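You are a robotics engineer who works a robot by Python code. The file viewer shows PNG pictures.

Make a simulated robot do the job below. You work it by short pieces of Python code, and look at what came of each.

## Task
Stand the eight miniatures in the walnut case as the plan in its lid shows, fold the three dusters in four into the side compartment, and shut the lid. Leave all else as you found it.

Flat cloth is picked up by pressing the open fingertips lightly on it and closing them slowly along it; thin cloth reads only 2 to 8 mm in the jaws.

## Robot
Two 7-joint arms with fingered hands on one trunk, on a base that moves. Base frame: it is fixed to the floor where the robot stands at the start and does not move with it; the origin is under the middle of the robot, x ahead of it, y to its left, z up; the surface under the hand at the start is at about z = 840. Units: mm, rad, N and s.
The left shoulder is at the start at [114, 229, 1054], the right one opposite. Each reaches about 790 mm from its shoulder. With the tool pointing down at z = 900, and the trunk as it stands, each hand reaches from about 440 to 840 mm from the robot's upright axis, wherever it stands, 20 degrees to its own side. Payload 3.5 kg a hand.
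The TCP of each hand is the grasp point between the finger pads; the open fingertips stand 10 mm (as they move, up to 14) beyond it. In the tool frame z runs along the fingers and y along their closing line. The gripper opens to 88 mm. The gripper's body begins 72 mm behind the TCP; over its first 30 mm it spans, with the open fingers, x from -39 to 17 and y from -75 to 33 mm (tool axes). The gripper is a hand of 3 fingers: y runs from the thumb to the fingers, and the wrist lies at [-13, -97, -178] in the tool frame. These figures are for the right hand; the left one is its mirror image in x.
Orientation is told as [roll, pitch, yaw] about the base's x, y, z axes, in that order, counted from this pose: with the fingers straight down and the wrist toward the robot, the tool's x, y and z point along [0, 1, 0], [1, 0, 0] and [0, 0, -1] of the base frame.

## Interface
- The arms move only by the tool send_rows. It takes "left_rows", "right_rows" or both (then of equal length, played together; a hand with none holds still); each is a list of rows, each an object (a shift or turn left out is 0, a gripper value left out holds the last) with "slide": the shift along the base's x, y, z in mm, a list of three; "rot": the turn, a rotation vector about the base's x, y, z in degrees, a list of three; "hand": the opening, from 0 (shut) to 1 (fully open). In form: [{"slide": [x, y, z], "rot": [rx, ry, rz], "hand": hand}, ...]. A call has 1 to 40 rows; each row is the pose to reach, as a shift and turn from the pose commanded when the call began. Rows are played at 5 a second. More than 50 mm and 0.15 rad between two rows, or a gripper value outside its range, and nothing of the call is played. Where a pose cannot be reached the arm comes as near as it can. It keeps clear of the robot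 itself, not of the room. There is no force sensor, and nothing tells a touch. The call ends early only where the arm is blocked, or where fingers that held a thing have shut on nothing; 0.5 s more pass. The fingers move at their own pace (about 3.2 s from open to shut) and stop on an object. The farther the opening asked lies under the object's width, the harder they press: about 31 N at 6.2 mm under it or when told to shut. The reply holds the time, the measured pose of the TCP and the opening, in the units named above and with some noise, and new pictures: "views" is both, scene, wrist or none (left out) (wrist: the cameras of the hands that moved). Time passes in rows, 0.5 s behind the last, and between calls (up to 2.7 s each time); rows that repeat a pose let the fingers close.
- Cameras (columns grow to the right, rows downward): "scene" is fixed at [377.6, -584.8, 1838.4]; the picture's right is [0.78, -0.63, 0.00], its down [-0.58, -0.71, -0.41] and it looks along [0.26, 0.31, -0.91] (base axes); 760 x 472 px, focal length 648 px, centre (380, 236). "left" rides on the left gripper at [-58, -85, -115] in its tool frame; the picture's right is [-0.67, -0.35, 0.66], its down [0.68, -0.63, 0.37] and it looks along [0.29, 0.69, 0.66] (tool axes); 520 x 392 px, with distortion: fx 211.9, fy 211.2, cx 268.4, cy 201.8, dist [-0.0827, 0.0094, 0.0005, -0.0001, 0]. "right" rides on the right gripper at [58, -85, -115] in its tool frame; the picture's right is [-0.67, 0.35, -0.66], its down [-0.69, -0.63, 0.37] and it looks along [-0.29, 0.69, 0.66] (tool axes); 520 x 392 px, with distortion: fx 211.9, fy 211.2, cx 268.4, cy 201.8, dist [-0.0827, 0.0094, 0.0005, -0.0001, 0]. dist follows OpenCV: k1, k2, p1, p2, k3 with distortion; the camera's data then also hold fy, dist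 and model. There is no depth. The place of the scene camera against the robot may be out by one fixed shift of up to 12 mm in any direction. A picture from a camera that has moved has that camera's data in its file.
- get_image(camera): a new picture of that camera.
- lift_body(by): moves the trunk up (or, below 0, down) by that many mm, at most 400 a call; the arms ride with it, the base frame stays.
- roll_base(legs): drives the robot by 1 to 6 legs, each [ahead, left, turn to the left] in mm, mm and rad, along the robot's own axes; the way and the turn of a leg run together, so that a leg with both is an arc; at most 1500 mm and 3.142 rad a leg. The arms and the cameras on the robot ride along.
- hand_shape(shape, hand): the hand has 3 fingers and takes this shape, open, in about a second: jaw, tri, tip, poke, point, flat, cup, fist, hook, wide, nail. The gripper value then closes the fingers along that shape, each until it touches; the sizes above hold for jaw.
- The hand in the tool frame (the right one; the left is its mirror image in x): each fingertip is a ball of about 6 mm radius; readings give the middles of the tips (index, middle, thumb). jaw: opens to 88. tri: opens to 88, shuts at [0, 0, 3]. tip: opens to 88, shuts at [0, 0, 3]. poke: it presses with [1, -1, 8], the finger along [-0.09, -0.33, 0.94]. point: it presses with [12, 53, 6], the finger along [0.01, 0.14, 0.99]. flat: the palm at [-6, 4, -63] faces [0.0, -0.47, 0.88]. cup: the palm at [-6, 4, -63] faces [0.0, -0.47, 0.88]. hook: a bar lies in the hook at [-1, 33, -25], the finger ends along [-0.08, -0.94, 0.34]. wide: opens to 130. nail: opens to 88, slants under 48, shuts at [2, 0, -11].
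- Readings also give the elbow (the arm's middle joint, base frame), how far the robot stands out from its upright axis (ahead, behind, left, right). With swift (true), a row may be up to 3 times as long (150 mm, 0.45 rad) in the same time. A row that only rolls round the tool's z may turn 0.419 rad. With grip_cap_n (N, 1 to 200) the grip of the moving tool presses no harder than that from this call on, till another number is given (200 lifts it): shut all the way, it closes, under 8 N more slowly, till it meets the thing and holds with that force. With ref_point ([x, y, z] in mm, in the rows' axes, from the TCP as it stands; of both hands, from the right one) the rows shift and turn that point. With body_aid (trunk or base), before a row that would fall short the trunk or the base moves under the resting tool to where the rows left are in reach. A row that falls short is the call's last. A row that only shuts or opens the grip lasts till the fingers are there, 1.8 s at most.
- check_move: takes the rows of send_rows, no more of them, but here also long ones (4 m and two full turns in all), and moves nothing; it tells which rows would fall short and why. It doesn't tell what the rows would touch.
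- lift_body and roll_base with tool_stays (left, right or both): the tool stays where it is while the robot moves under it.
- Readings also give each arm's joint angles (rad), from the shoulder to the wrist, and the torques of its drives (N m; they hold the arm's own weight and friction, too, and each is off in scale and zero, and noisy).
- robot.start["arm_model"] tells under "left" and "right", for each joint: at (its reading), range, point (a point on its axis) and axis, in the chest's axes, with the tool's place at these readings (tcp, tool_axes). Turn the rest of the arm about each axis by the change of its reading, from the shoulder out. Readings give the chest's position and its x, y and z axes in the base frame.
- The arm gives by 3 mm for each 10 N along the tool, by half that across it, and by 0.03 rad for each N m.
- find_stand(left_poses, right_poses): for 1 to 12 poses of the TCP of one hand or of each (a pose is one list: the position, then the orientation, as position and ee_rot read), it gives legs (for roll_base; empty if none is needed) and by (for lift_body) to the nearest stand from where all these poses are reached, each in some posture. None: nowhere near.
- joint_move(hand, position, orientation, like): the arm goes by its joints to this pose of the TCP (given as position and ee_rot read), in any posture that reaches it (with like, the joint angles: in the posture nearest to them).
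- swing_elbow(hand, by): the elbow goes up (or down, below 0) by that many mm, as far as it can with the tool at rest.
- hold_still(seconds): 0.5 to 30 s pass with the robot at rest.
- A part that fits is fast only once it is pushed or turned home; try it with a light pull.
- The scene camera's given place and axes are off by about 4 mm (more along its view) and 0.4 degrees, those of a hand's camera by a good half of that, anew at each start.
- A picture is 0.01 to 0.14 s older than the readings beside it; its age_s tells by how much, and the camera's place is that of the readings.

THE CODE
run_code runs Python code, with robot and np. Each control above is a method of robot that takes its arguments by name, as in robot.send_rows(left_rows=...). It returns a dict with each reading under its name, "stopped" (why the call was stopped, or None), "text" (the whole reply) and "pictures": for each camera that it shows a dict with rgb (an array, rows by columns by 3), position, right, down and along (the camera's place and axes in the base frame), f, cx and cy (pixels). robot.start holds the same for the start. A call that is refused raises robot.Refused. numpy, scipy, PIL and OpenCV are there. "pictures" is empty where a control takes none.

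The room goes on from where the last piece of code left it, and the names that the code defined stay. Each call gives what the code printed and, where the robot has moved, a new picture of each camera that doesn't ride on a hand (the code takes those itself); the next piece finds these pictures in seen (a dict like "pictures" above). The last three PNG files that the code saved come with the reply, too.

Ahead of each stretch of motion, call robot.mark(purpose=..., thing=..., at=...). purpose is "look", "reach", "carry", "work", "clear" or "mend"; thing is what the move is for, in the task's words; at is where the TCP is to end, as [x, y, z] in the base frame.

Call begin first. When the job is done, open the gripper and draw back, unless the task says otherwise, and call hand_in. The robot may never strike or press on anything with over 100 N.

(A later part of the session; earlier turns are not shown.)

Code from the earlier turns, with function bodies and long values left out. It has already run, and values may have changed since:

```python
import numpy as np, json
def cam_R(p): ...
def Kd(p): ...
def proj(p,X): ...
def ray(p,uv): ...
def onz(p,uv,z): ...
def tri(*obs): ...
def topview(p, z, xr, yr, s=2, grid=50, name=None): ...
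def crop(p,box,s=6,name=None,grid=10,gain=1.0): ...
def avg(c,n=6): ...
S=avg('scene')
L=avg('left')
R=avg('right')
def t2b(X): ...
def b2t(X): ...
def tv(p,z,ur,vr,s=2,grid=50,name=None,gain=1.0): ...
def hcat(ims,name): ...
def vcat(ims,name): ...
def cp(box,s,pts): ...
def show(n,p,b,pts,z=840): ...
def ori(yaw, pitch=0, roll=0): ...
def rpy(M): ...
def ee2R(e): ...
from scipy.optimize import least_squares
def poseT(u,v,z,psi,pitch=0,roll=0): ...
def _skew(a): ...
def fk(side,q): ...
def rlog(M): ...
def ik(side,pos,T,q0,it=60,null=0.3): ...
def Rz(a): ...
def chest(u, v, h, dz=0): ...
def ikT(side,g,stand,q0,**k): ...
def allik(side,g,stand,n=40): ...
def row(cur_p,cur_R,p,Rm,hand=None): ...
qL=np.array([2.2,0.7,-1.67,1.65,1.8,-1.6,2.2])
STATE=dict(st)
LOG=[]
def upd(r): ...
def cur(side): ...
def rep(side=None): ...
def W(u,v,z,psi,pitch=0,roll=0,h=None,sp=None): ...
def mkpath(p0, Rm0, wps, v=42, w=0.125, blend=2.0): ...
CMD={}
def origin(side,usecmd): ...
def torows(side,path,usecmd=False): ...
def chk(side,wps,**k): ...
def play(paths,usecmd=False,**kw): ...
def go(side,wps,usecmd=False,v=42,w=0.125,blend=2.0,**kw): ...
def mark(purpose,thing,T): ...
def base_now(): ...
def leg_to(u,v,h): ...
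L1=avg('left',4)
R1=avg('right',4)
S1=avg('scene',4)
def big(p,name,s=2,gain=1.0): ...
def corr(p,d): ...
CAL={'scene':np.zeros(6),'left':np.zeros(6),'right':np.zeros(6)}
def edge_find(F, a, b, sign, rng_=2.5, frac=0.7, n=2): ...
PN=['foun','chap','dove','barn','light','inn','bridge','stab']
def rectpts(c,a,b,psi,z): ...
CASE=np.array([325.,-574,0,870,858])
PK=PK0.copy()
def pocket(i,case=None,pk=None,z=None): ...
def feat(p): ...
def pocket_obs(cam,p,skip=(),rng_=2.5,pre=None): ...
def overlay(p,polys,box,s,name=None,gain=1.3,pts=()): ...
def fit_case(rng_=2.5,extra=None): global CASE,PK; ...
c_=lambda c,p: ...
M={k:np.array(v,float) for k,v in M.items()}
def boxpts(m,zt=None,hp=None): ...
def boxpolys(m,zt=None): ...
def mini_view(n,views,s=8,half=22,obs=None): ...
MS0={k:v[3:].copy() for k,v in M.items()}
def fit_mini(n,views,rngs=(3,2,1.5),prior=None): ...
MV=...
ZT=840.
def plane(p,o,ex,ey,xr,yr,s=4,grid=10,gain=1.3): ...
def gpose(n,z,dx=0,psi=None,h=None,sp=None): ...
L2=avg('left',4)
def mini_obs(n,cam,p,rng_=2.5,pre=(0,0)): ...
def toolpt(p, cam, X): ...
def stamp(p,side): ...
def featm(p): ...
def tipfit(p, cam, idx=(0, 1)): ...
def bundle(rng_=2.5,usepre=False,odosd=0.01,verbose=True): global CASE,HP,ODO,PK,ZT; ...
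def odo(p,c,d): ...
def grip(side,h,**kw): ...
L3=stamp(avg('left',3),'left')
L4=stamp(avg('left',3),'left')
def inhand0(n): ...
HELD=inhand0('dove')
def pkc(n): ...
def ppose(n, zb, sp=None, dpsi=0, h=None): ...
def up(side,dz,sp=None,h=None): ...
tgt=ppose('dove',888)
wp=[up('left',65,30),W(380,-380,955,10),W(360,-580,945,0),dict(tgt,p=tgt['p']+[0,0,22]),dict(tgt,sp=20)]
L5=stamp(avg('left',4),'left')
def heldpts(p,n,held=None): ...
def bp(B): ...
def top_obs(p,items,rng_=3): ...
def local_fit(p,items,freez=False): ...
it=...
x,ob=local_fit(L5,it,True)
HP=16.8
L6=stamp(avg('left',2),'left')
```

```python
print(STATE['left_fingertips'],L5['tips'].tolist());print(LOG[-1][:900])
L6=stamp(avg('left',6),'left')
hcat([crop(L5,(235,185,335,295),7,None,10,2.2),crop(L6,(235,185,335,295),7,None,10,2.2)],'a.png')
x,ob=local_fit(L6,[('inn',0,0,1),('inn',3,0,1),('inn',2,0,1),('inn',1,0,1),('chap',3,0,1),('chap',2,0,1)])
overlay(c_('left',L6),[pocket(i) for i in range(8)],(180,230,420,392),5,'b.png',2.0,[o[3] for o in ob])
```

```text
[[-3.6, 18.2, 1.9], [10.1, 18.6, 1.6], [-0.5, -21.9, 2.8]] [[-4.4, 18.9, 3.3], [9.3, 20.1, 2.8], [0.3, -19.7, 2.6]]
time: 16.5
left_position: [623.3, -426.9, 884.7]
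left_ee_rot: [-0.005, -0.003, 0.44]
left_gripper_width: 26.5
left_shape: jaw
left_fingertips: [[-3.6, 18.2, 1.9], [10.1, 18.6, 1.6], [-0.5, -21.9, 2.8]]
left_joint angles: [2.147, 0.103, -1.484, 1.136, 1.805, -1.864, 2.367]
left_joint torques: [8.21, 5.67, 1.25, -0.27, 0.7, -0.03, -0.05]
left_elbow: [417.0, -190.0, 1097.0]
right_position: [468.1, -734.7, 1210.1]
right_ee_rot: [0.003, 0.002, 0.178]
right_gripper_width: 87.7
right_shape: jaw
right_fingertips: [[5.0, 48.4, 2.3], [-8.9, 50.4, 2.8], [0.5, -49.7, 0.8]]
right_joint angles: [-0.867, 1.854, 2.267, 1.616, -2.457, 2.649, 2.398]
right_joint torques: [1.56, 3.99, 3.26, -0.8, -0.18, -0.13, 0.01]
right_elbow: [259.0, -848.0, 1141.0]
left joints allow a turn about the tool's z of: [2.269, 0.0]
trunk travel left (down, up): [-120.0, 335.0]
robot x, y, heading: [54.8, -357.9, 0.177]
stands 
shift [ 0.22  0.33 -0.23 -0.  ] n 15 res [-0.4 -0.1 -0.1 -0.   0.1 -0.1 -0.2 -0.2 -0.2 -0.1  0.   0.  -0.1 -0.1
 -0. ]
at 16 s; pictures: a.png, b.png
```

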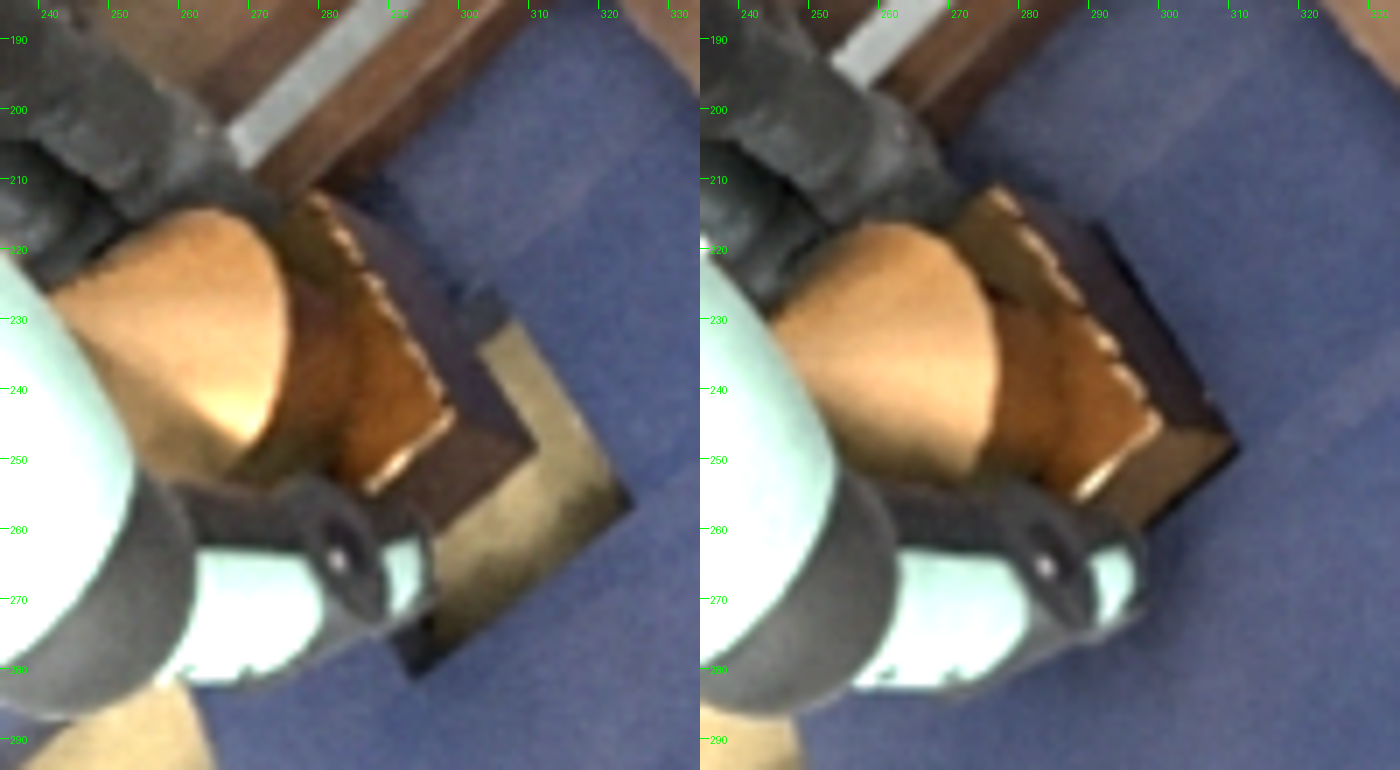

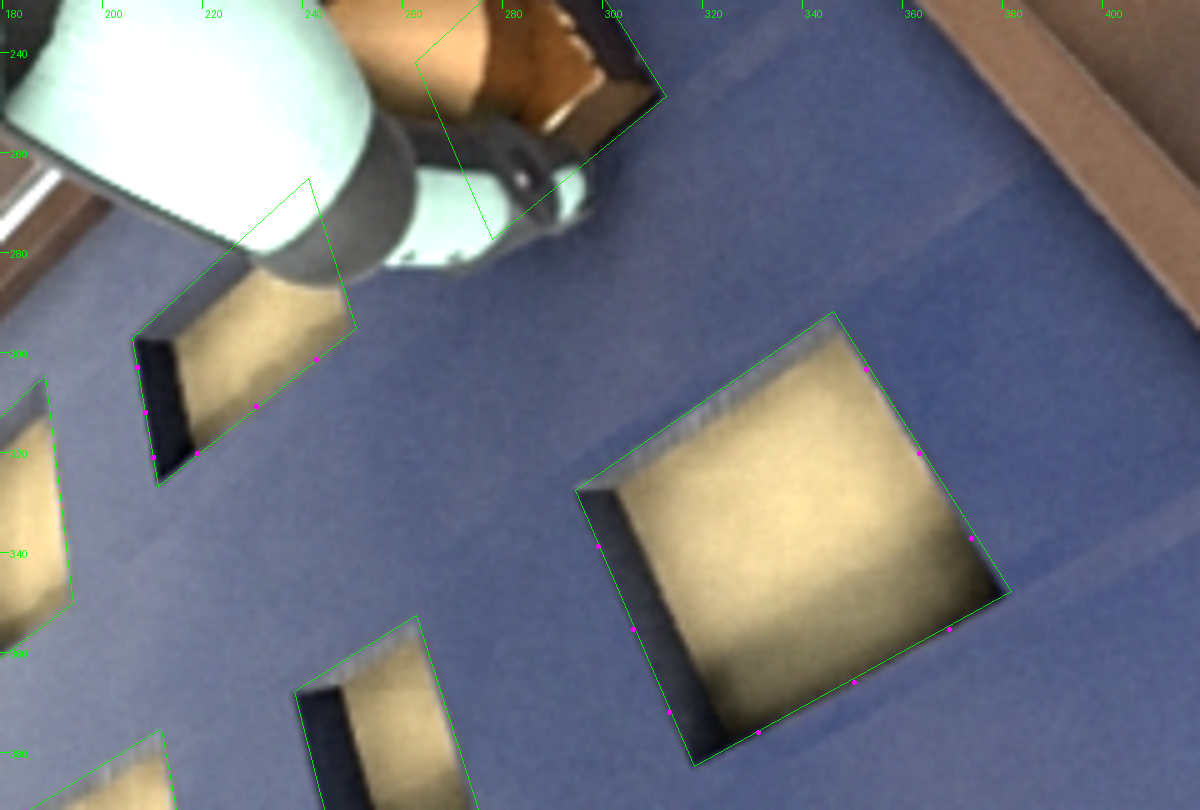

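```python
mark('mend','dovecote',[382.6,-650.4,880])
p,Rm=CMD['left'];pT=b2t(p);print(pT)
def Wc(T,Rm,sp=None,h=None,n=0): return dict(p=t2b(T),R=Rm,sp=sp,h=h,n=n)
r=go('left',[Wc([pT[0]-0.3,pT[1],889],Rm,10),Wc([pT[0]-2.2,pT[1],889],Rm,2),Wc([pT[0]-2.2,pT[1],880],Rm,4)],usecmd=True,blend=0.5)
print(STATE['left_fingertips'],STATE['left_joint torques'])
L7=stamp(avg('left',4),'left')
overlay(c_('left',L7),[pocket(2)],(235,185,335,295),7,'a.png',2.2)
```

```text
[ 384.61347943 -650.56946191  878.69159853]
left T [ 382.4 -650.6  882.7] roll,pitch,psi [-0.1  0.   0.2] w 25.8 q [ 2.15  0.1  -1.48  1.14  1.81 -1.87  2.37] elbT [ 297. -349. 1097.]
t 17.9 stopped None
[[-4.5, 18.8, 2.7], [8.7, 19.2, 3.4], [1.3, -20.3, 1.7]] [11.52, 5.86, 3.35, -1.1, 0.17, -0.3, -0.06]
at 18 s; pictures: scene, a.png
```

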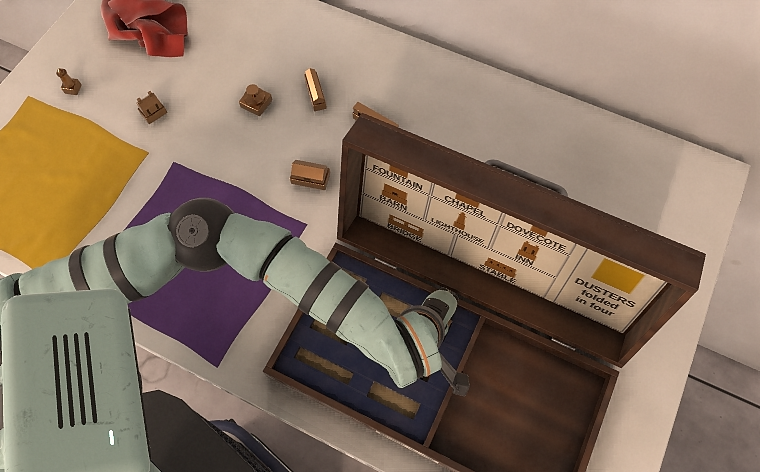

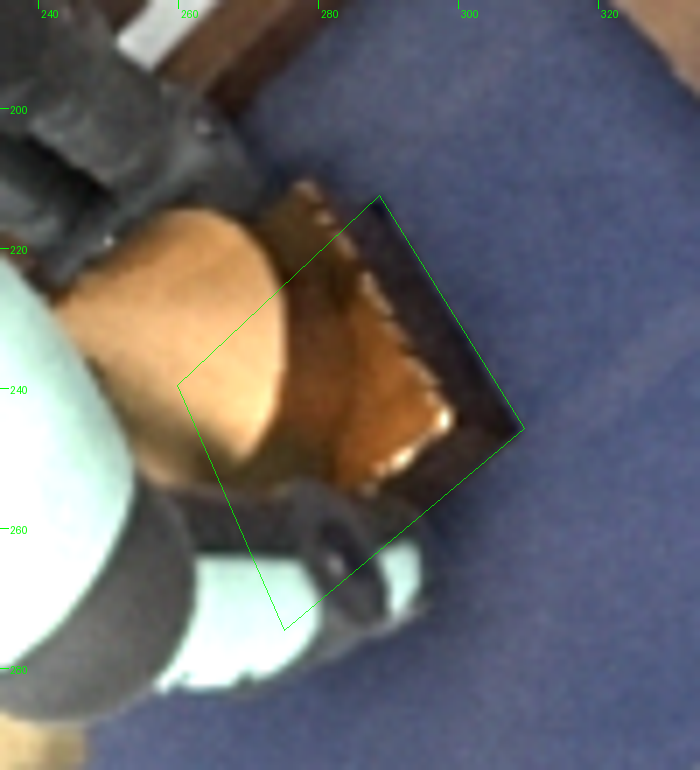

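```python
mark('clear','dovecote',[380,-645,940])
r=grip('left',43);rep('left')
L8=stamp(avg('left',4),'left')
mark('reach','fountain',[635,-180,856])
wp=[up('left',55,25),W(362,-560,950,0,h=57),W(395,-370,960,0),dict(gpose('foun',925))]
print(chk('left',wp))
r=go('left',wp)
L9=stamp(avg('left',4),'left');S9=avg('scene',3)
ob=fit_mini('foun',[('left',L9)])
hcat([overlay(c_('left',L8),[pocket(2)],(235,185,335,295),6,None,2.2)]+mini_view('foun',[('left',L9)],7,45,ob),'a.png')
overlay(c_('scene',S9),[pocket(2)],(400,295,470,360),9,'b.png',1.8)
```

```text
left T [ 382.8 -649.9  882.5] roll,pitch,psi [-0.2 -0.1  0.2] w 48.6 q [ 2.14  0.1  -1.48  1.14  1.81 -1.87  2.37] elbT [ 297. -349. 1097.]
t 19.4 stopped None
every row is in reach
left fingertips at the last pose, as now bent (base frame): [[683.0, 113.0, 919.0], [676.0, 125.0, 920.0], [624.0, 94.0, 921.0]]
left T [ 634.7 -180.4  922.6] roll,pitch,psi [ 0.   0.2 -2.4] w 55.3 q [ 1.7   1.36 -1.25  1.51  1.65 -1.36  1.23] elbT [ 316.   22. 1087.]
t 24.5 stopped None
foun [ 636.4 -178.9   -4.8   41.2   40.7] [7] rms 0.38
at 24 s; pictures: scene, a.png, b.png
```

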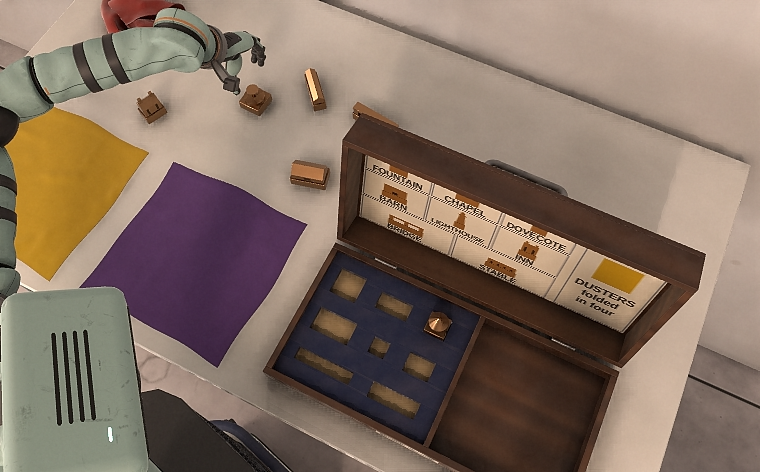

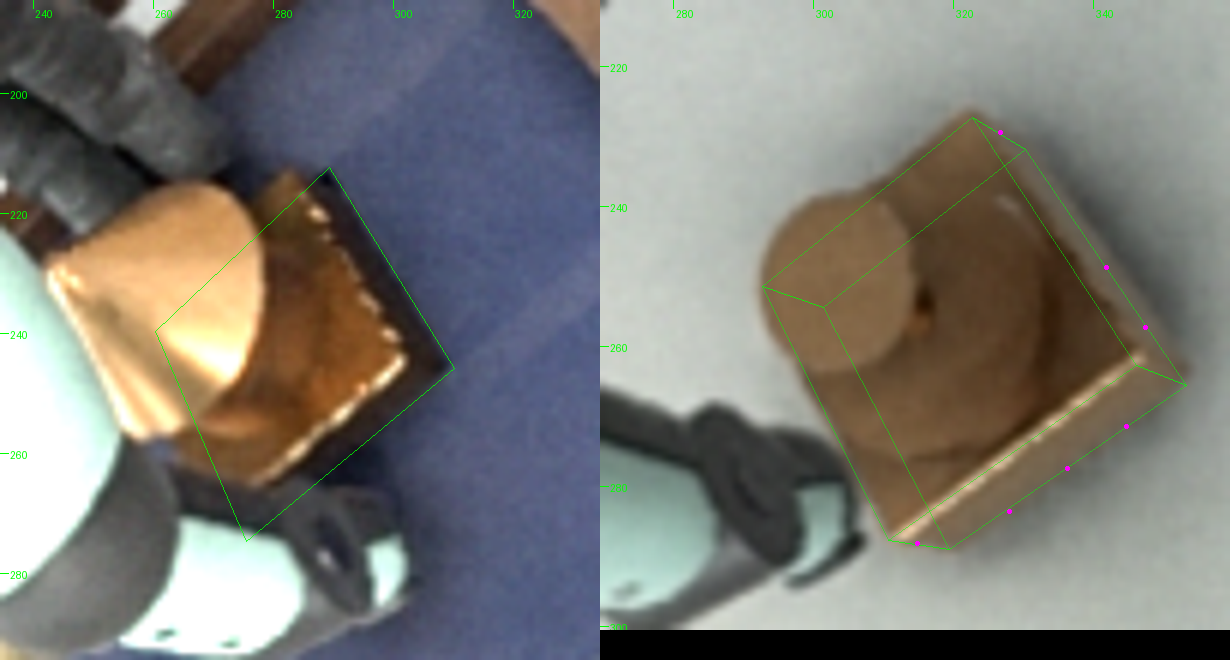

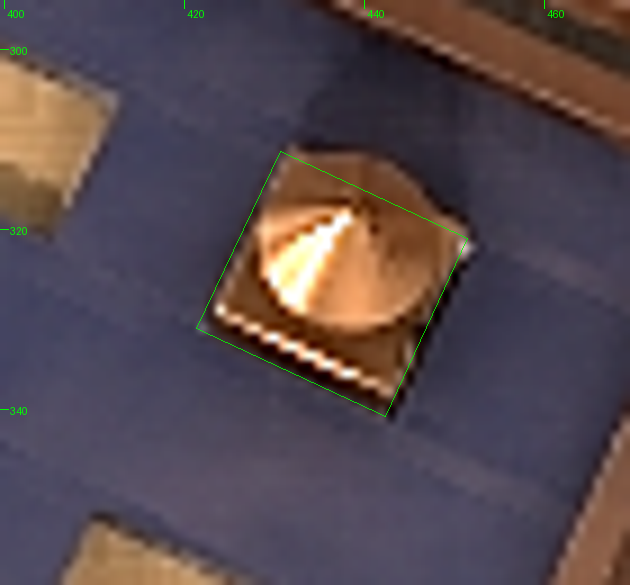

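```python
def bpz(p,pts,z): return b2t(onz(c_('left',p),np.array(pts,float),z))[:,:2].round(1).tolist()
print('pocket',pocket(2)[:,:2].round(1).tolist())
hcat([crop(L8,(268,205,318,275),11,None,10,2.6),crop(L3,(268,205,318,275),11,None,10,1.6),crop(L5,(280,215,330,285),11,None,10,2.6)],'a.png')
for z in (875,877,879):print(z,bpz(L8,[(282.5,213.3),(302,244.3)],z))
print(L8['tp'],L8['position'],L8['age_s'])
```

```text
pocket [[367.8, -666.8], [402.3, -666.8], [402.4, -632.0], [367.9, -632.0]]
875 [[402.1, -663.4], [369.8, -664.2]]
877 [[400.4, -664.2], [368.6, -664.9]]
879 [[398.6, -664.9], [367.4, -665.7]]
[ 621.6 -427.2  882.5] [ 569.5 -516.1  996.8] 0.052
at 24 s; pictures: a.png
```

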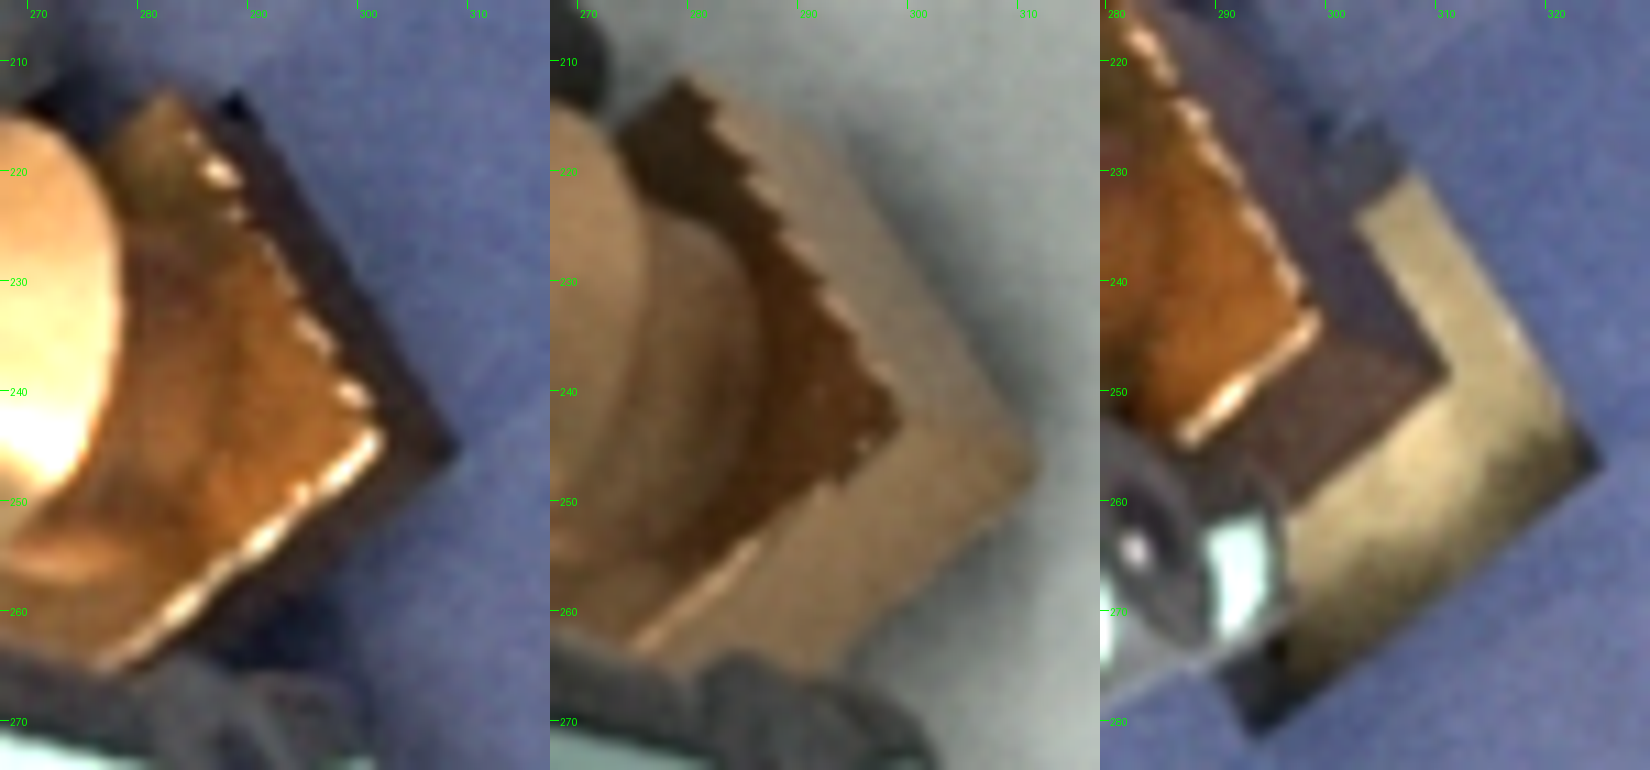

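```python
a=np.array(bpz(L5,[(325.3,256.8)],869.6)[0]);b=np.array(bpz(L5,[(311.2,248.8)],887.5)[0]);print(a,b,'-> TCP',b2t(L5['tp'])[:2]+a+1.5-b)
print(bpz(L5,[(293.8,281.3)],869.6),bpz(L8,[(309.3,245.5),(288.8,212.5)],869.6))
print(bpz(L3,[(312,247.5)],ZT),bpz(L3,[(280,211.3),(299.6,243)],ZT+16),bpz(L4,[(311.5,248.8)],ZT))
print(bpz(L9,[(354,263.6),(319,289.2)],ZT),bpz(L9,[(322.5,226),(347,261),(310.7,287.5)],ZT+16))
hcat([crop(L9,(300,220,360,295),11,None,10,1.6)],'a.png')
```

```text
[ 367.7 -666.5] [ 371.1 -666.3] -> TCP [ 383.48048932 -650.65162279]
[[368.2, -632.8]] [[368.5, -666.4], [402.7, -666.4]]
[[560.3, -225.1]] [[587.3, -207.7], [559.9, -224.9]] [[559.5, -225.2]]
[[615.1, -199.1], [617.6, -156.5]] [[657.0, -201.4], [615.2, -198.8], [618.0, -156.8]]
at 24 s; pictures: a.png
```

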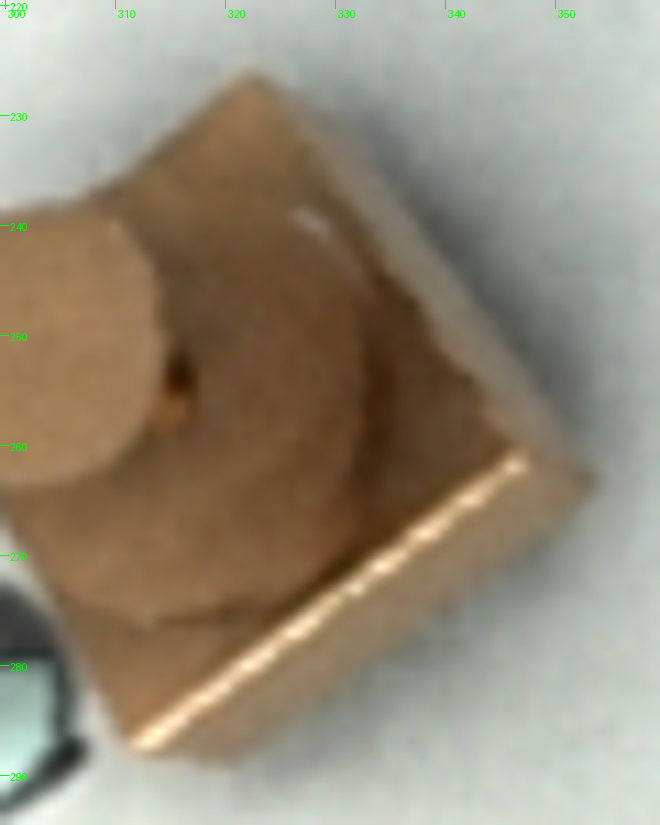

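```python
dirc=cam_R(L2)@L2['tR']@np.array([58,85,115.])/154.3
CAL['left'][:3]-=3.3*dirc;print(CAL['left'].round(1))
ZT=840.7;HP=16.;CASE+=[-1.8,-1.2,0,2.5,2.5]
for n in M:
    MS0[n]=PK[PN.index(n),2:]-2.5;M[n][3:]=MS0[n];M[n][:2]+=[-1.2,-1.3]
print(bpz(L9,[(354,263.6),(319,289.2)],ZT),bpz(L9,[(322.5,226),(347,261),(310.7,287.5)],ZT+16))
def from_corners(n,p,picks):
    # picks: {corner index of boxpts: pixel}; 0 front-right,1 back-right,2 back-left,3 front-left, +4 on top
    def f(x):
        B=boxpts(np.r_[x,M[n][3:]]);return (proj(c_('left',p),t2b(B[list(picks)]))-np.array(list(picks.values()))).ravel()
    o=least_squares(f,M[n][:3]);M[n][:3]=o.x;print(n,M[n].round(1),'res',o.fun.round(1))
from_corners('foun',L9,{0:(354,263.6),3:(319,289.2),5:(322.5,226),4:(347,261),7:(310.7,287.5)})
# scene camera against the corrected case and plinths
def refit_scene():
    ob=pocket_obs('scene',S1,(),3)
    def f(d):
        q=corr(S1,d);X=np.array([pocket(i)[e]*(1-fr)+pocket(i)[(e+1)%4]*fr for i,e,far,fr,_,_ in ob]);X[[o[2] for o in ob],2]=CASE[4]
        return np.r_[((proj(q,t2b(X))-np.array([o[4] for o in ob]))*np.array([o[5] for o in ob])).sum(1)/0.7,(d-d0)/[3,3,3,.5,.5,.5]]
    d0=CAL['scene'].copy();d0[:3]+=cam_R(S1)@t2b([-1.5,-1.2,2.5]);CAL['scene']=least_squares(f,d0,loss='soft_l1').x;print(CAL['scene'].round(1))
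refit_scene()
mark('reach','fountain',[M['foun'][0],M['foun'][1],857])
g=gpose('foun',856.8,sp=25)
r=go('left',[dict(g,p=g['p']+[0,0,40]),g])
r=grip('left',0);rep('left');print(STATE['left_fingertips'])
L10=stamp(avg('left',4),'left')
overlay(c_('left',L10),boxpolys(M['foun']),(255,190,335,290),9,'a.png',1.6)
```

```text
[ 0.7 -0.8 -3.7 -6.7  8.8 -1. ]
[[613.2, -200.3], [615.8, -157.6]] [[655.1, -202.6], [613.3, -200.0], [616.1, -157.9]]
foun [ 635.6 -180.3   -3.6   42.2   42.4] res [-0.2  0.2  0.  -0.2 -0.  -0.3  0.1 -0.   0.   0.3]
[ 4.4  1.5  6.8 -0.2 -0.3  0.7]
left T [ 635.7 -181.6  857. ] roll,pitch,psi [-0.2  0.2 -3.7] w 55.3 q [ 1.57  1.34 -1.26  1.52  1.52 -1.2   1.23] elbT [ 318.   24. 1061.]
t 25.8 stopped None
left T [ 635.8 -181.5  857.1] roll,pitch,psi [-0.2  0.1 -3.7] w 35.5 q [ 1.57  1.34 -1.26  1.52  1.52 -1.2   1.23] elbT [ 318.   24. 1061.]
t 27.4 stopped None
[[-5.0, 23.9, 3.2], [9.6, 24.0, 3.4], [0.0, -25.8, 2.3]]
at 27 s; pictures: scene, a.png
```

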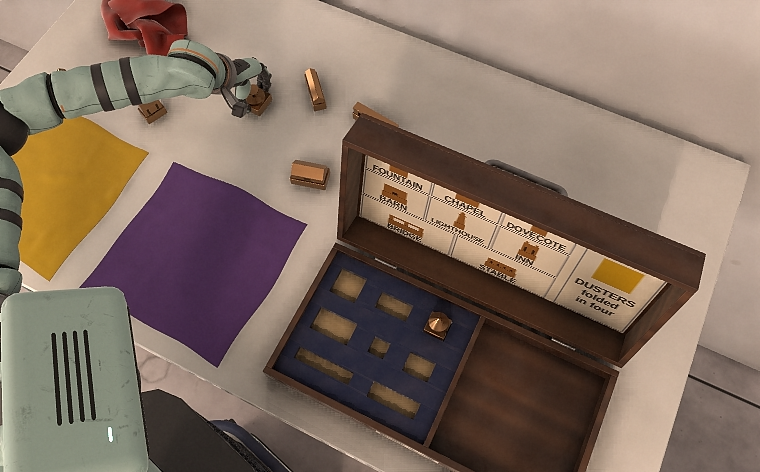

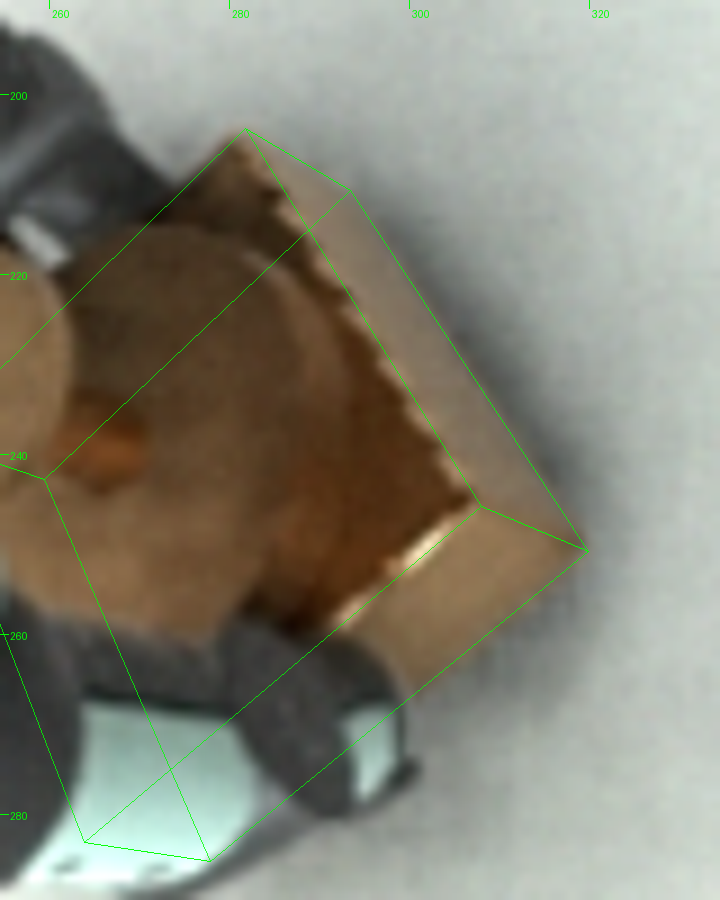

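```python
M['foun'][:2]+=[-0.4,0.3]
HELD=inhand0('foun');print(HELD[0])
tgt=ppose('foun',884)
wp=[up('left',62,30),W(400,-380,940,0),dict(tgt,p=tgt['p']+t2b([-3,8,28])),dict(tgt,sp=20)]
print(chk('left',wp+[ppose('foun',863)]))
mark('carry','fountain',b2t(ppose('foun',865)['p']))
r=go('left',wp)
LH=stamp(avg('left',6),'left')
def hover_view(n,p,box=(265,195,355,305),s=10,gain=2.4):
    a=overlay(c_('left',p),[(pocket(PN.index(n)),(0,255,0,110))]+[(x,(255,0,0,110)) for x in bp(heldpts(p,n))],box,s*6//10,None,gain)
    hcat([crop(p,box,s,None,10,gain),a],'a.png')
    q=c_('left',p);print('model pocket px',proj(q,t2b(pocket(PN.index(n)))).round(1).tolist());print('model piece px',proj(q,t2b(heldpts(p,n))).round(1).tolist())
hover_view('foun',LH)
```

```text
[ 1.55098757 -0.60356531 16.39516716]
every row is in reach
left fingertips at the last pose, as now bent (base frame): [[582.0, -284.0, 876.0], [576.0, -270.0, 876.0], [535.0, -300.0, 877.0]]
left T [ 384.  -497.8  900.5] roll,pitch,psi [ 0.2 -0.1 -0.3] w 34.9 q [ 2.13  0.62 -1.5   1.88  1.88 -1.96  2.62] elbT [ 355. -210. 1136.]
t 31.6 stopped None
model pocket px [[330.6, 253.7], [302.2, 212.8], [267.6, 245.3], [287.6, 288.5]]
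model piece px [[319.8, 251.4], [293.3, 211.1], [259.3, 243.2], [277.7, 285.8], [307.9, 246.5], [281.6, 204.3], [246.3, 238.7], [263.6, 283.8]]
at 32 s; pictures: scene, a.png
```

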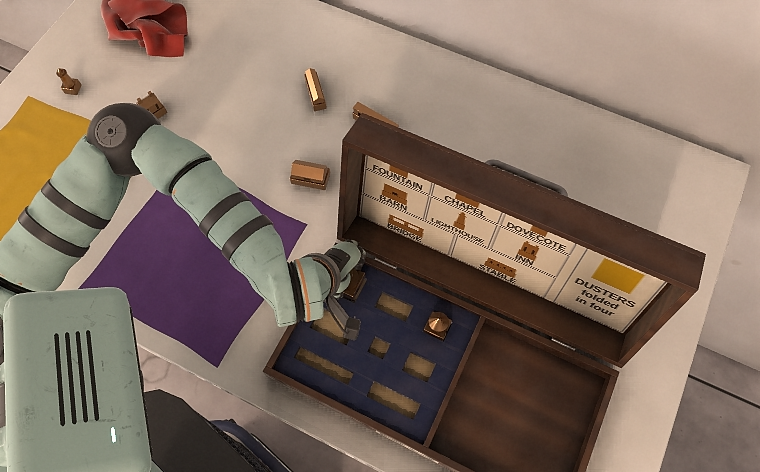

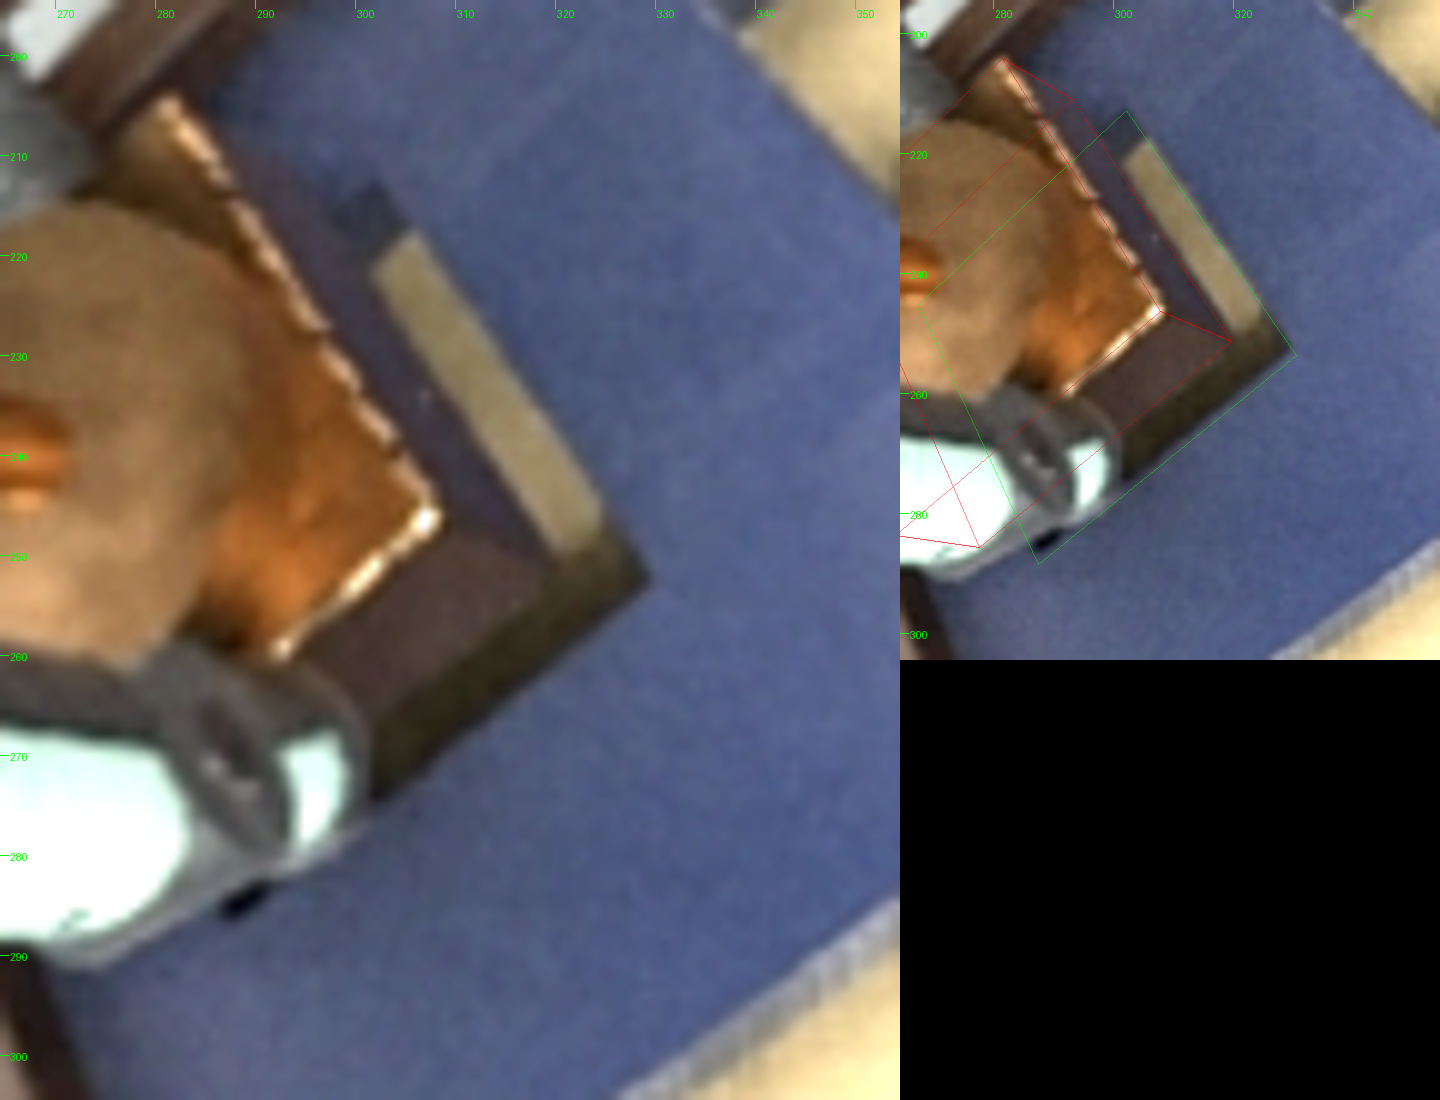

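```python
def align(n,p,pk,pc,pkl=(),pcl=()):
    # pk: pocket corner picks, pc: plinth corner picks; pkl/pcl: (i,j,pixel) points on edges. Returns the shift and turn that centre the piece.
    q=c_('left',p);i=PN.index(n);c0=pkc(n);Hb=heldpts(p,n);h0=Hb[:4].mean(0)
    def lines(uv,ls):
        o=[]
        for a,b,x in ls:
            t=uv[b]-uv[a];t=t/np.linalg.norm(t);o.append((np.array(x)-uv[a])@[t[1],-t[0]])
        return np.array(o)
    def f(x):
        uv=proj(q,t2b(rectpts(x[:2],x[3],x[4],x[2],CASE[3])))
        return np.r_[(uv[list(pk)]-np.array(list(pk.values()))).ravel()/.35,lines(uv,pkl)/.35,(x[3:]-PK[i,2:]+0.2)/.4,(x[2]-CASE[2])/.5]
    a=least_squares(f,np.r_[c0,CASE[2],PK[i,2:]])
    def g(x):
        uv=proj(q,t2b((Hb-h0)@Rz(x[2]).T+h0+[x[0],x[1],0]))
        return np.r_[(uv[list(pc)]-np.array(list(pc.values()))).ravel()/.35,lines(uv,pcl)/.35,x[2]/1.5]
    b=least_squares(g,np.zeros(3))
    ph=np.degrees(np.arctan2(*(Hb[1]-Hb[0])[1::-1]))+b.x[2];ch=h0[:2]+b.x[:2]
    print('pocket',a.x.round(2),'res',(a.fun*.35).round(1),'\npiece',ch.round(2),round(ph,2),'dx',b.x.round(2),'res',(b.fun*.35).round(1))
    d=a.x[:2]-ch;dpsi=(a.x[2]-ph+45)%90-45;print('shift',d.round(2),'turn',round(dpsi,2))
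    return np.r_[ch,h0[2]],d,dpsi
def lower(al,p,zb=863.5,z_mid=876):
    h0,d,dpsi=al;Rr=Rz(dpsi);tp=b2t(p['tp'])
    def at(z,sp): return Wc(Rr@(tp-h0)+h0+[d[0],d[1],z-h0[2]],Rr@p['tR'],sp)
    w1=at(z_mid+1,5);w1['n']=2;w2=at(zb,5);print('want',b2t(w2['p']).round(1))
    r=go('left',[w1,w2],blend=0.6);print(STATE['left_fingertips']);return r
al=align('foun',LH,{0:(329.6,252.2),1:(302.2,212.2),3:(287.2,286.8)},{0:(320.2,251.2),5:(281.3,203.7),4:(308.4,246.2)},pcl=[(0,1,(301.6,221.4))])
lower(al,LH,865)
LI=stamp(avg('left',4),'left');hover_view('foun',LI,s=7)
```

```text
pocket [ 3.8465e+02 -4.9745e+02 -2.0000e-01  4.4250e+01  4.4650e+01] res [ 0.2  0.1 -0.2 -0.1 -0.  -0.  -0.2 -0.  -0.1] 
piece [ 383.48 -496.67] -0.33 dx [ 0.06 -0.47 -0.1 ] res [-0.  -0.2  0.7  0.1 -0.1 -0.2 -0.7 -0. ]
shift [ 1.17 -0.78] turn 0.13
want [ 385.2 -498.6  881.4]
left T [ 385.5 -498.9  882.7] roll,pitch,psi [ 0.2 -0.2 -0.3] w 34.7 q [ 2.1   0.61 -1.52  1.88  1.82 -1.94  2.62] elbT [ 357. -213. 1124.]
t 33.0 stopped None
[[-7.0, 23.5, 2.9], [9.6, 24.0, 3.4], [0.1, -26.3, 3.4]]
model pocket px [[318.7, 251.5], [290.2, 207.9], [253.9, 242.9], [273.0, 289.4]]
model piece px [[319.7, 251.5], [293.3, 211.2], [259.2, 243.3], [277.7, 285.9], [307.8, 246.6], [281.6, 204.4], [246.2, 238.8], [263.6, 283.8]]
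at 33 s; pictures: scene, a.png
```

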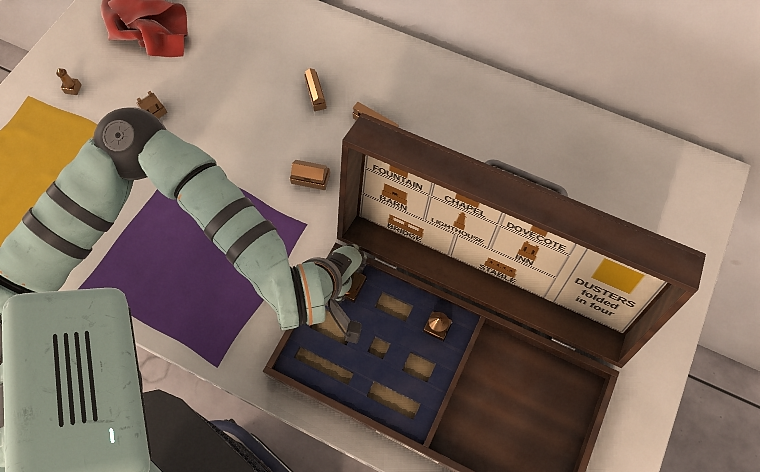

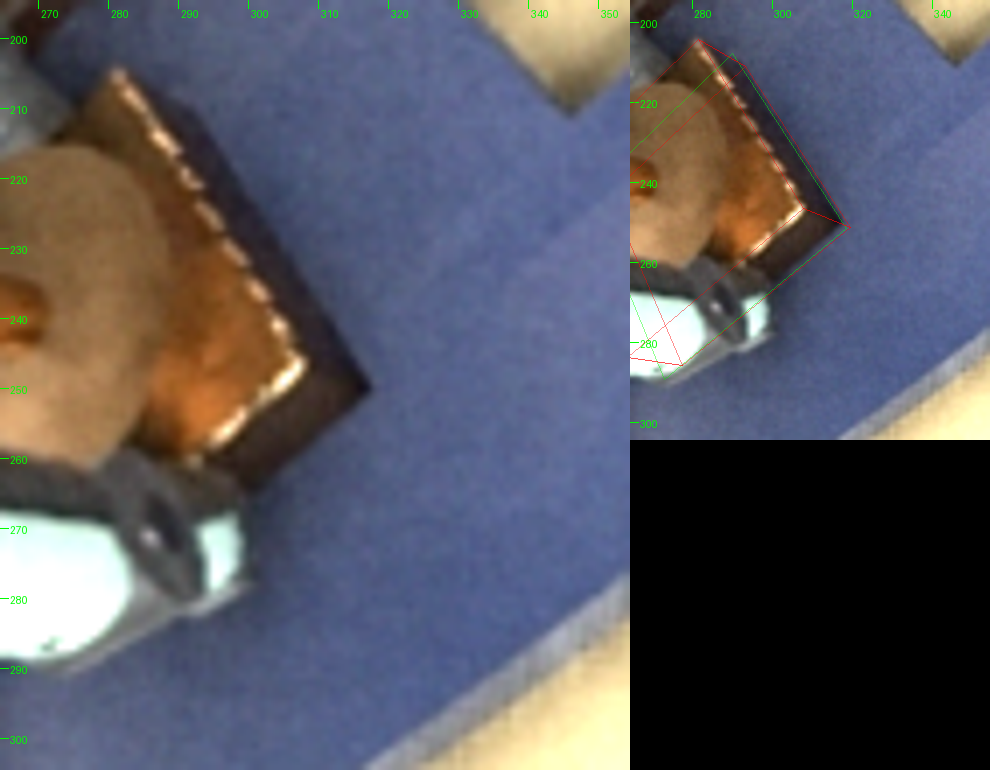

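```python
mark('clear','fountain',[380,-495,935])
r=grip('left',50);rep('left')
LJ=stamp(avg('left',3),'left')
CAL['right'][:3]+=cam_R(R)@t2b([-1.5,-1.2,2.5])
def triT(*o):
    X,e=tri(*[(c_(c,p),uv) for c,p,uv in o]);return b2t(X).round(1),e
print('front top left',triT(('scene',S,(342.3,139.5)),('right',R,(191.5,46.9)),('left',L,(303.5,101.5))))
print('back top left',triT(('scene',S,(361.3,113.5)),('right',R,(196,35.5))))
print('front top right',triT(('scene',S,(698,288)),('right',R1,(279.5,110.5)),('left',L1,(383,-1))))
print('back top right',triT(('scene',S,(705,253.5)),('right',R1,(279.5,103))))
print('front bottom left',triT(('scene',S,(337.3,237.5)),('right',R,(146.8,131.7)),('left',L,(392,167)),('left',L1,(309,259))))
print('front bottom right',triT(('scene',S,(620.5,366)),('right',R1,(222.5,171)),('left',L1,(430,87))))
print('case rim back left',triT(('scene',S,(335.3,242.5)),('right',R,(145.1,136.1)),('left',L1,(313,262))))
print('case rim back right',triT(('scene',S,(618.5,371)),('right',R1,(220.5,174)),('left',L1,(434,89))))
print('case rim front left',triT(('scene',S1,(263,371)),('right',R,(102,223)),('left',L1,(406.5,349))))
hcat([crop(LJ,(265,195,335,285),7,None,10,2.4),crop(S1,(230,270,300,360),7,None,10,1.6)],'a.png')
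```

```text
left T [ 385.3 -498.4  882.5] roll,pitch,psi [ 0.2 -0.1 -0.3] w 52.2 q [ 2.1   0.61 -1.52  1.88  1.83 -1.94  2.63] elbT [ 358. -212. 1124.]
t 34.5 stopped None
front top left (array([ 506.7, -444.4, 1099.8]), [9.1, 6.9, 11.7])
back top left (array([ 539.8, -449.9, 1100.8]), [0.5, 0.4])
front top right (array([ 491.1, -917.9, 1101.3]), [2.8, 3.7, 6.1])
back top right (array([ 542. , -916.8, 1099.6]), [0.3, 0.1])
front bottom left (array([ 440.5, -450.4,  890.3]), [0.3, 0.5, 0.4, 0.5])
front bottom right (array([ 440.7, -916. ,  887.8]), [0.4, 0.6, 0.9])
case rim back left (array([ 433.7, -450.2,  882.1]), [0.8, 0.2, 0.7])
case rim back right (array([ 434.1, -916.9,  880.9]), [0.8, 0.4, 0.9])
case rim front left (array([ 208.8, -449. ,  877.7]), [1.7, 1.6, 2.2])
at 34 s; pictures: scene, a.png
```

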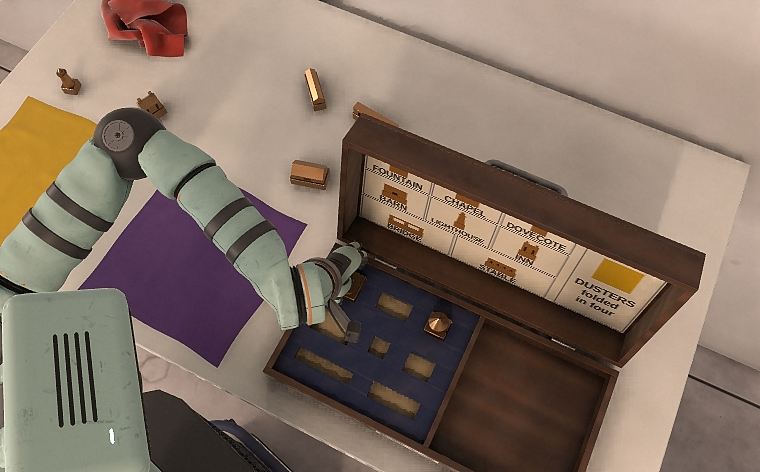

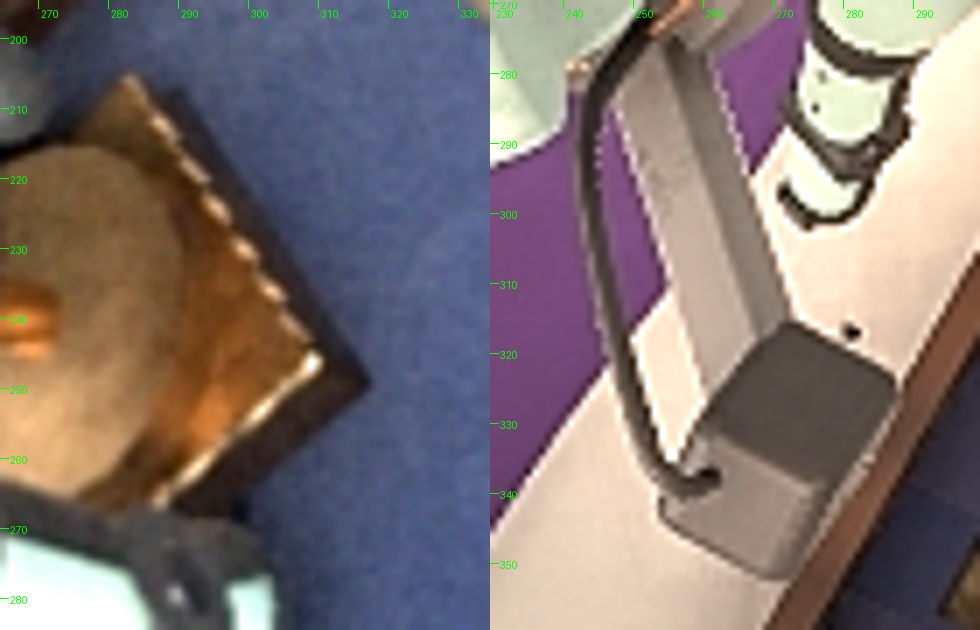

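```python
LA=np.radians(11.5);LO=np.array([440.5,-450,890.]);LU=np.array([np.sin(LA),0,np.cos(LA)]);LD=np.array([np.cos(LA),0,-np.sin(LA)])
def lid_dist(X):
    d=np.atleast_2d(X)-LO;c=np.c_[d@LU,d@LD,-d[:,1]];return np.linalg.norm(np.maximum(np.maximum(-c,c-[226,58,468]),0),axis=1)
def chest_now(): return np.array(STATE['chest position']),np.array(STATE['chest axes']).T
def armpts(side,wp,q0=None):
    c,Cm=chest_now();q,e,m,pts=ik(side,Cm.T@(wp['p']-c),Cm.T@wp['R'],STATE[side+'_joint angles'] if q0 is None else q0,it=45)
    return q,e,m,b2t(pts@Cm.T+c)
def clear(side,wp,q0=None):
    sx=1 if side=='left' else -1
    q,e,m,pts=armpts(side,wp,q0);T=lambda x:b2t(wp['p']+wp['R']@np.array([sx*x[0],x[1],x[2]]))
    sp={'cam':(T([-62,-95,-124]),19),'palm':(T([8,-20,-85]),42),'knuck':(T([2,30,-45]),22),'tip':(T([2,28,0]),14),'wrist':(T([13,-80,-150]),42),'j6':(pts[5],48)}
    for f in (.33,.66,1):sp['fore%.1f'%f]=(pts[5]*(1-f)+pts[3]*f,48)
    d={k:round(float(lid_dist(c)[0]-r)) for k,(c,r) in sp.items()}
    return d,round(e,1),round(m,2)
def gpose(n,z,dx=0,psi=None,h=None,sp=None,roll=0):
    m=M[n];psi=m[2] if psi is None else psi
    c=m[:2]+Rz(psi)[:2,:2]@[0.5,-1.2+dx]
    return W(c[0],c[1],z,psi,0,roll,h=h,sp=sp)
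for n,dx in [('barn',0),('bridge',0),('stab',0)]:
    for roll in (0,-10,-20):
        for z in (865,925):print(n,roll,z,clear('left',gpose(n,z,dx,roll=roll),qL))
```

```text
barn 0 865 ({'cam': 4, 'palm': 67, 'knuck': 109, 'tip': 120, 'wrist': 58, 'j6': 52, 'fore0.3': 145, 'fore0.7': 238, 'fore1.0': 334}, np.float64(0.0), np.float64(0.76))
barn 0 925 ({'cam': 7, 'palm': 66, 'knuck': 103, 'tip': 114, 'wrist': 60, 'j6': 56, 'fore0.3': 150, 'fore0.7': 245, 'fore1.0': 342}, np.float64(0.0), np.float64(0.79))
barn -10 865 ({'cam': 27, 'palm': 81, 'knuck': 115, 'tip': 120, 'wrist': 84, 'j6': 82, 'fore0.3': 176, 'fore0.7': 269, 'fore1.0': 365}, np.float64(0.1), np.float64(0.67))
barn -10 925 ({'cam': 30, 'palm': 81, 'knuck': 109, 'tip': 114, 'wrist': 85, 'j6': 86, 'fore0.3': 180, 'fore0.7': 275, 'fore1.0': 373}, np.float64(0.0), np.float64(0.69))
barn -20 865 ({'cam': 50, 'palm': 94, 'knuck': 121, 'tip': 120, 'wrist': 108, 'j6': 111, 'fore0.3': 205, 'fore0.7': 298, 'fore1.0': 395}, np.float64(0.1), np.float64(0.6))
barn -20 925 ({'cam': 53, 'palm': 94, 'knuck': 116, 'tip': 114, 'wrist': 110, 'j6': 114, 'fore0.3': 209, 'fore0.7': 304, 'fore1.0': 401}, np.float64(0.0), np.float64(0.61))
bridge 0 865 ({'cam': 41, 'palm': 120, 'knuck': 189, 'tip': 204, 'wrist': 66, 'j6': 47, 'fore0.3': 90, 'fore0.7': 154, 'fore1.0': 234}, np.float64(0.0), np.float64(0.78))
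bridge 0 925 ({'cam': 29, 'palm': 109, 'knuck': 177, 'tip': 192, 'wrist': 58, 'j6': 41, 'fore0.3': 88, 'fore0.7': 152, 'fore1.0': 233}, np.float64(0.0), np.float64(0.74))
bridge -10 865 ({'cam': 47, 'palm': 128, 'knuck': 192, 'tip': 204, 'wrist': 88, 'j6': 75, 'fore0.3': 119, 'fore0.7': 182, 'fore1.0': 260}, np.float64(0.0), np.float64(0.86))
bridge -10 925 ({'cam': 36, 'palm': 117, 'knuck': 181, 'tip': 192, 'wrist': 80, 'j6': 69, 'fore0.3': 118, 'fore0.7': 181, 'fore1.0': 259}, np.float64(0.0), np.float64(0.83))
bridge -20 865 ({'cam': 60, 'palm': 137, 'knuck': 196, 'tip': 204, 'wrist': 110, 'j6': 103, 'fore0.3': 147, 'fore0.7': 207, 'fore1.0': 282}, np.float64(0.0), np.float64(0.91))
bridge -20 925 ({'cam': 51, 'palm': 126, 'knuck': 184, 'tip': 192, 'wrist': 103, 'j6': 98, 'fore0.3': 146, 'fore0.7': 207, 'fore1.0': 282}, np.float64(0.0), np.float64(0.89))
stab 0 865 ({'cam': 202, 'palm': 226, 'knuck': 244, 'tip': 259, 'wrist': 238, 'j6': 236, 'fore0.3': 244, 'fore0.7': 273, 'fore1.0': 316}, np.float64(0.1), np.float64(0.66))
stab 0 925 ({'cam': 199, 'palm': 218, 'knuck': 235, 'tip': 250, 'wrist': 233, 'j6': 233, 'fore0.3': 241, 'fore0.7': 267, 'fore1.0': 309}, np.float64(0.0), np.float64(0.6))
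stab -10 865 ({'cam': 221, 'palm': 240, 'knuck': 252, 'tip': 259, 'wrist': 263, 'j6': 263, 'fore0.3': 239, 'fore0.7': 239, 'fore1.0': 256}, np.float64(4.4), np.float64(0.16))
stab -10 925 ({'cam': 217, 'palm': 233, 'knuck': 243, 'tip': 250, 'wrist': 257, 'j6': 258, 'fore0.3': 238, 'fore0.7': 240, 'fore1.0': 259}, np.float64(7.8), np.float64(0.17))
stab -20 865 ({'cam': 242, 'palm': 255, 'knuck': 260, 'tip': 259, 'wrist': 287, 'j6': 258, 'fore0.3': 234, 'fore0.7': 233, 'fore1.0': 250}, np.float64(78.1), np.float64(0.1))
stab -20 925 ({'cam': 237, 'palm': 247, 'knuck': 250, 'tip': 250, 'wrist': 281, 'j6': 252, 'fore0.3': 231, 'fore0.7': 232, 'fore1.0': 254}, np.float64(92.8), np.float64(0.11))
at 34 s; pictures: none, as the robot has not moved
```

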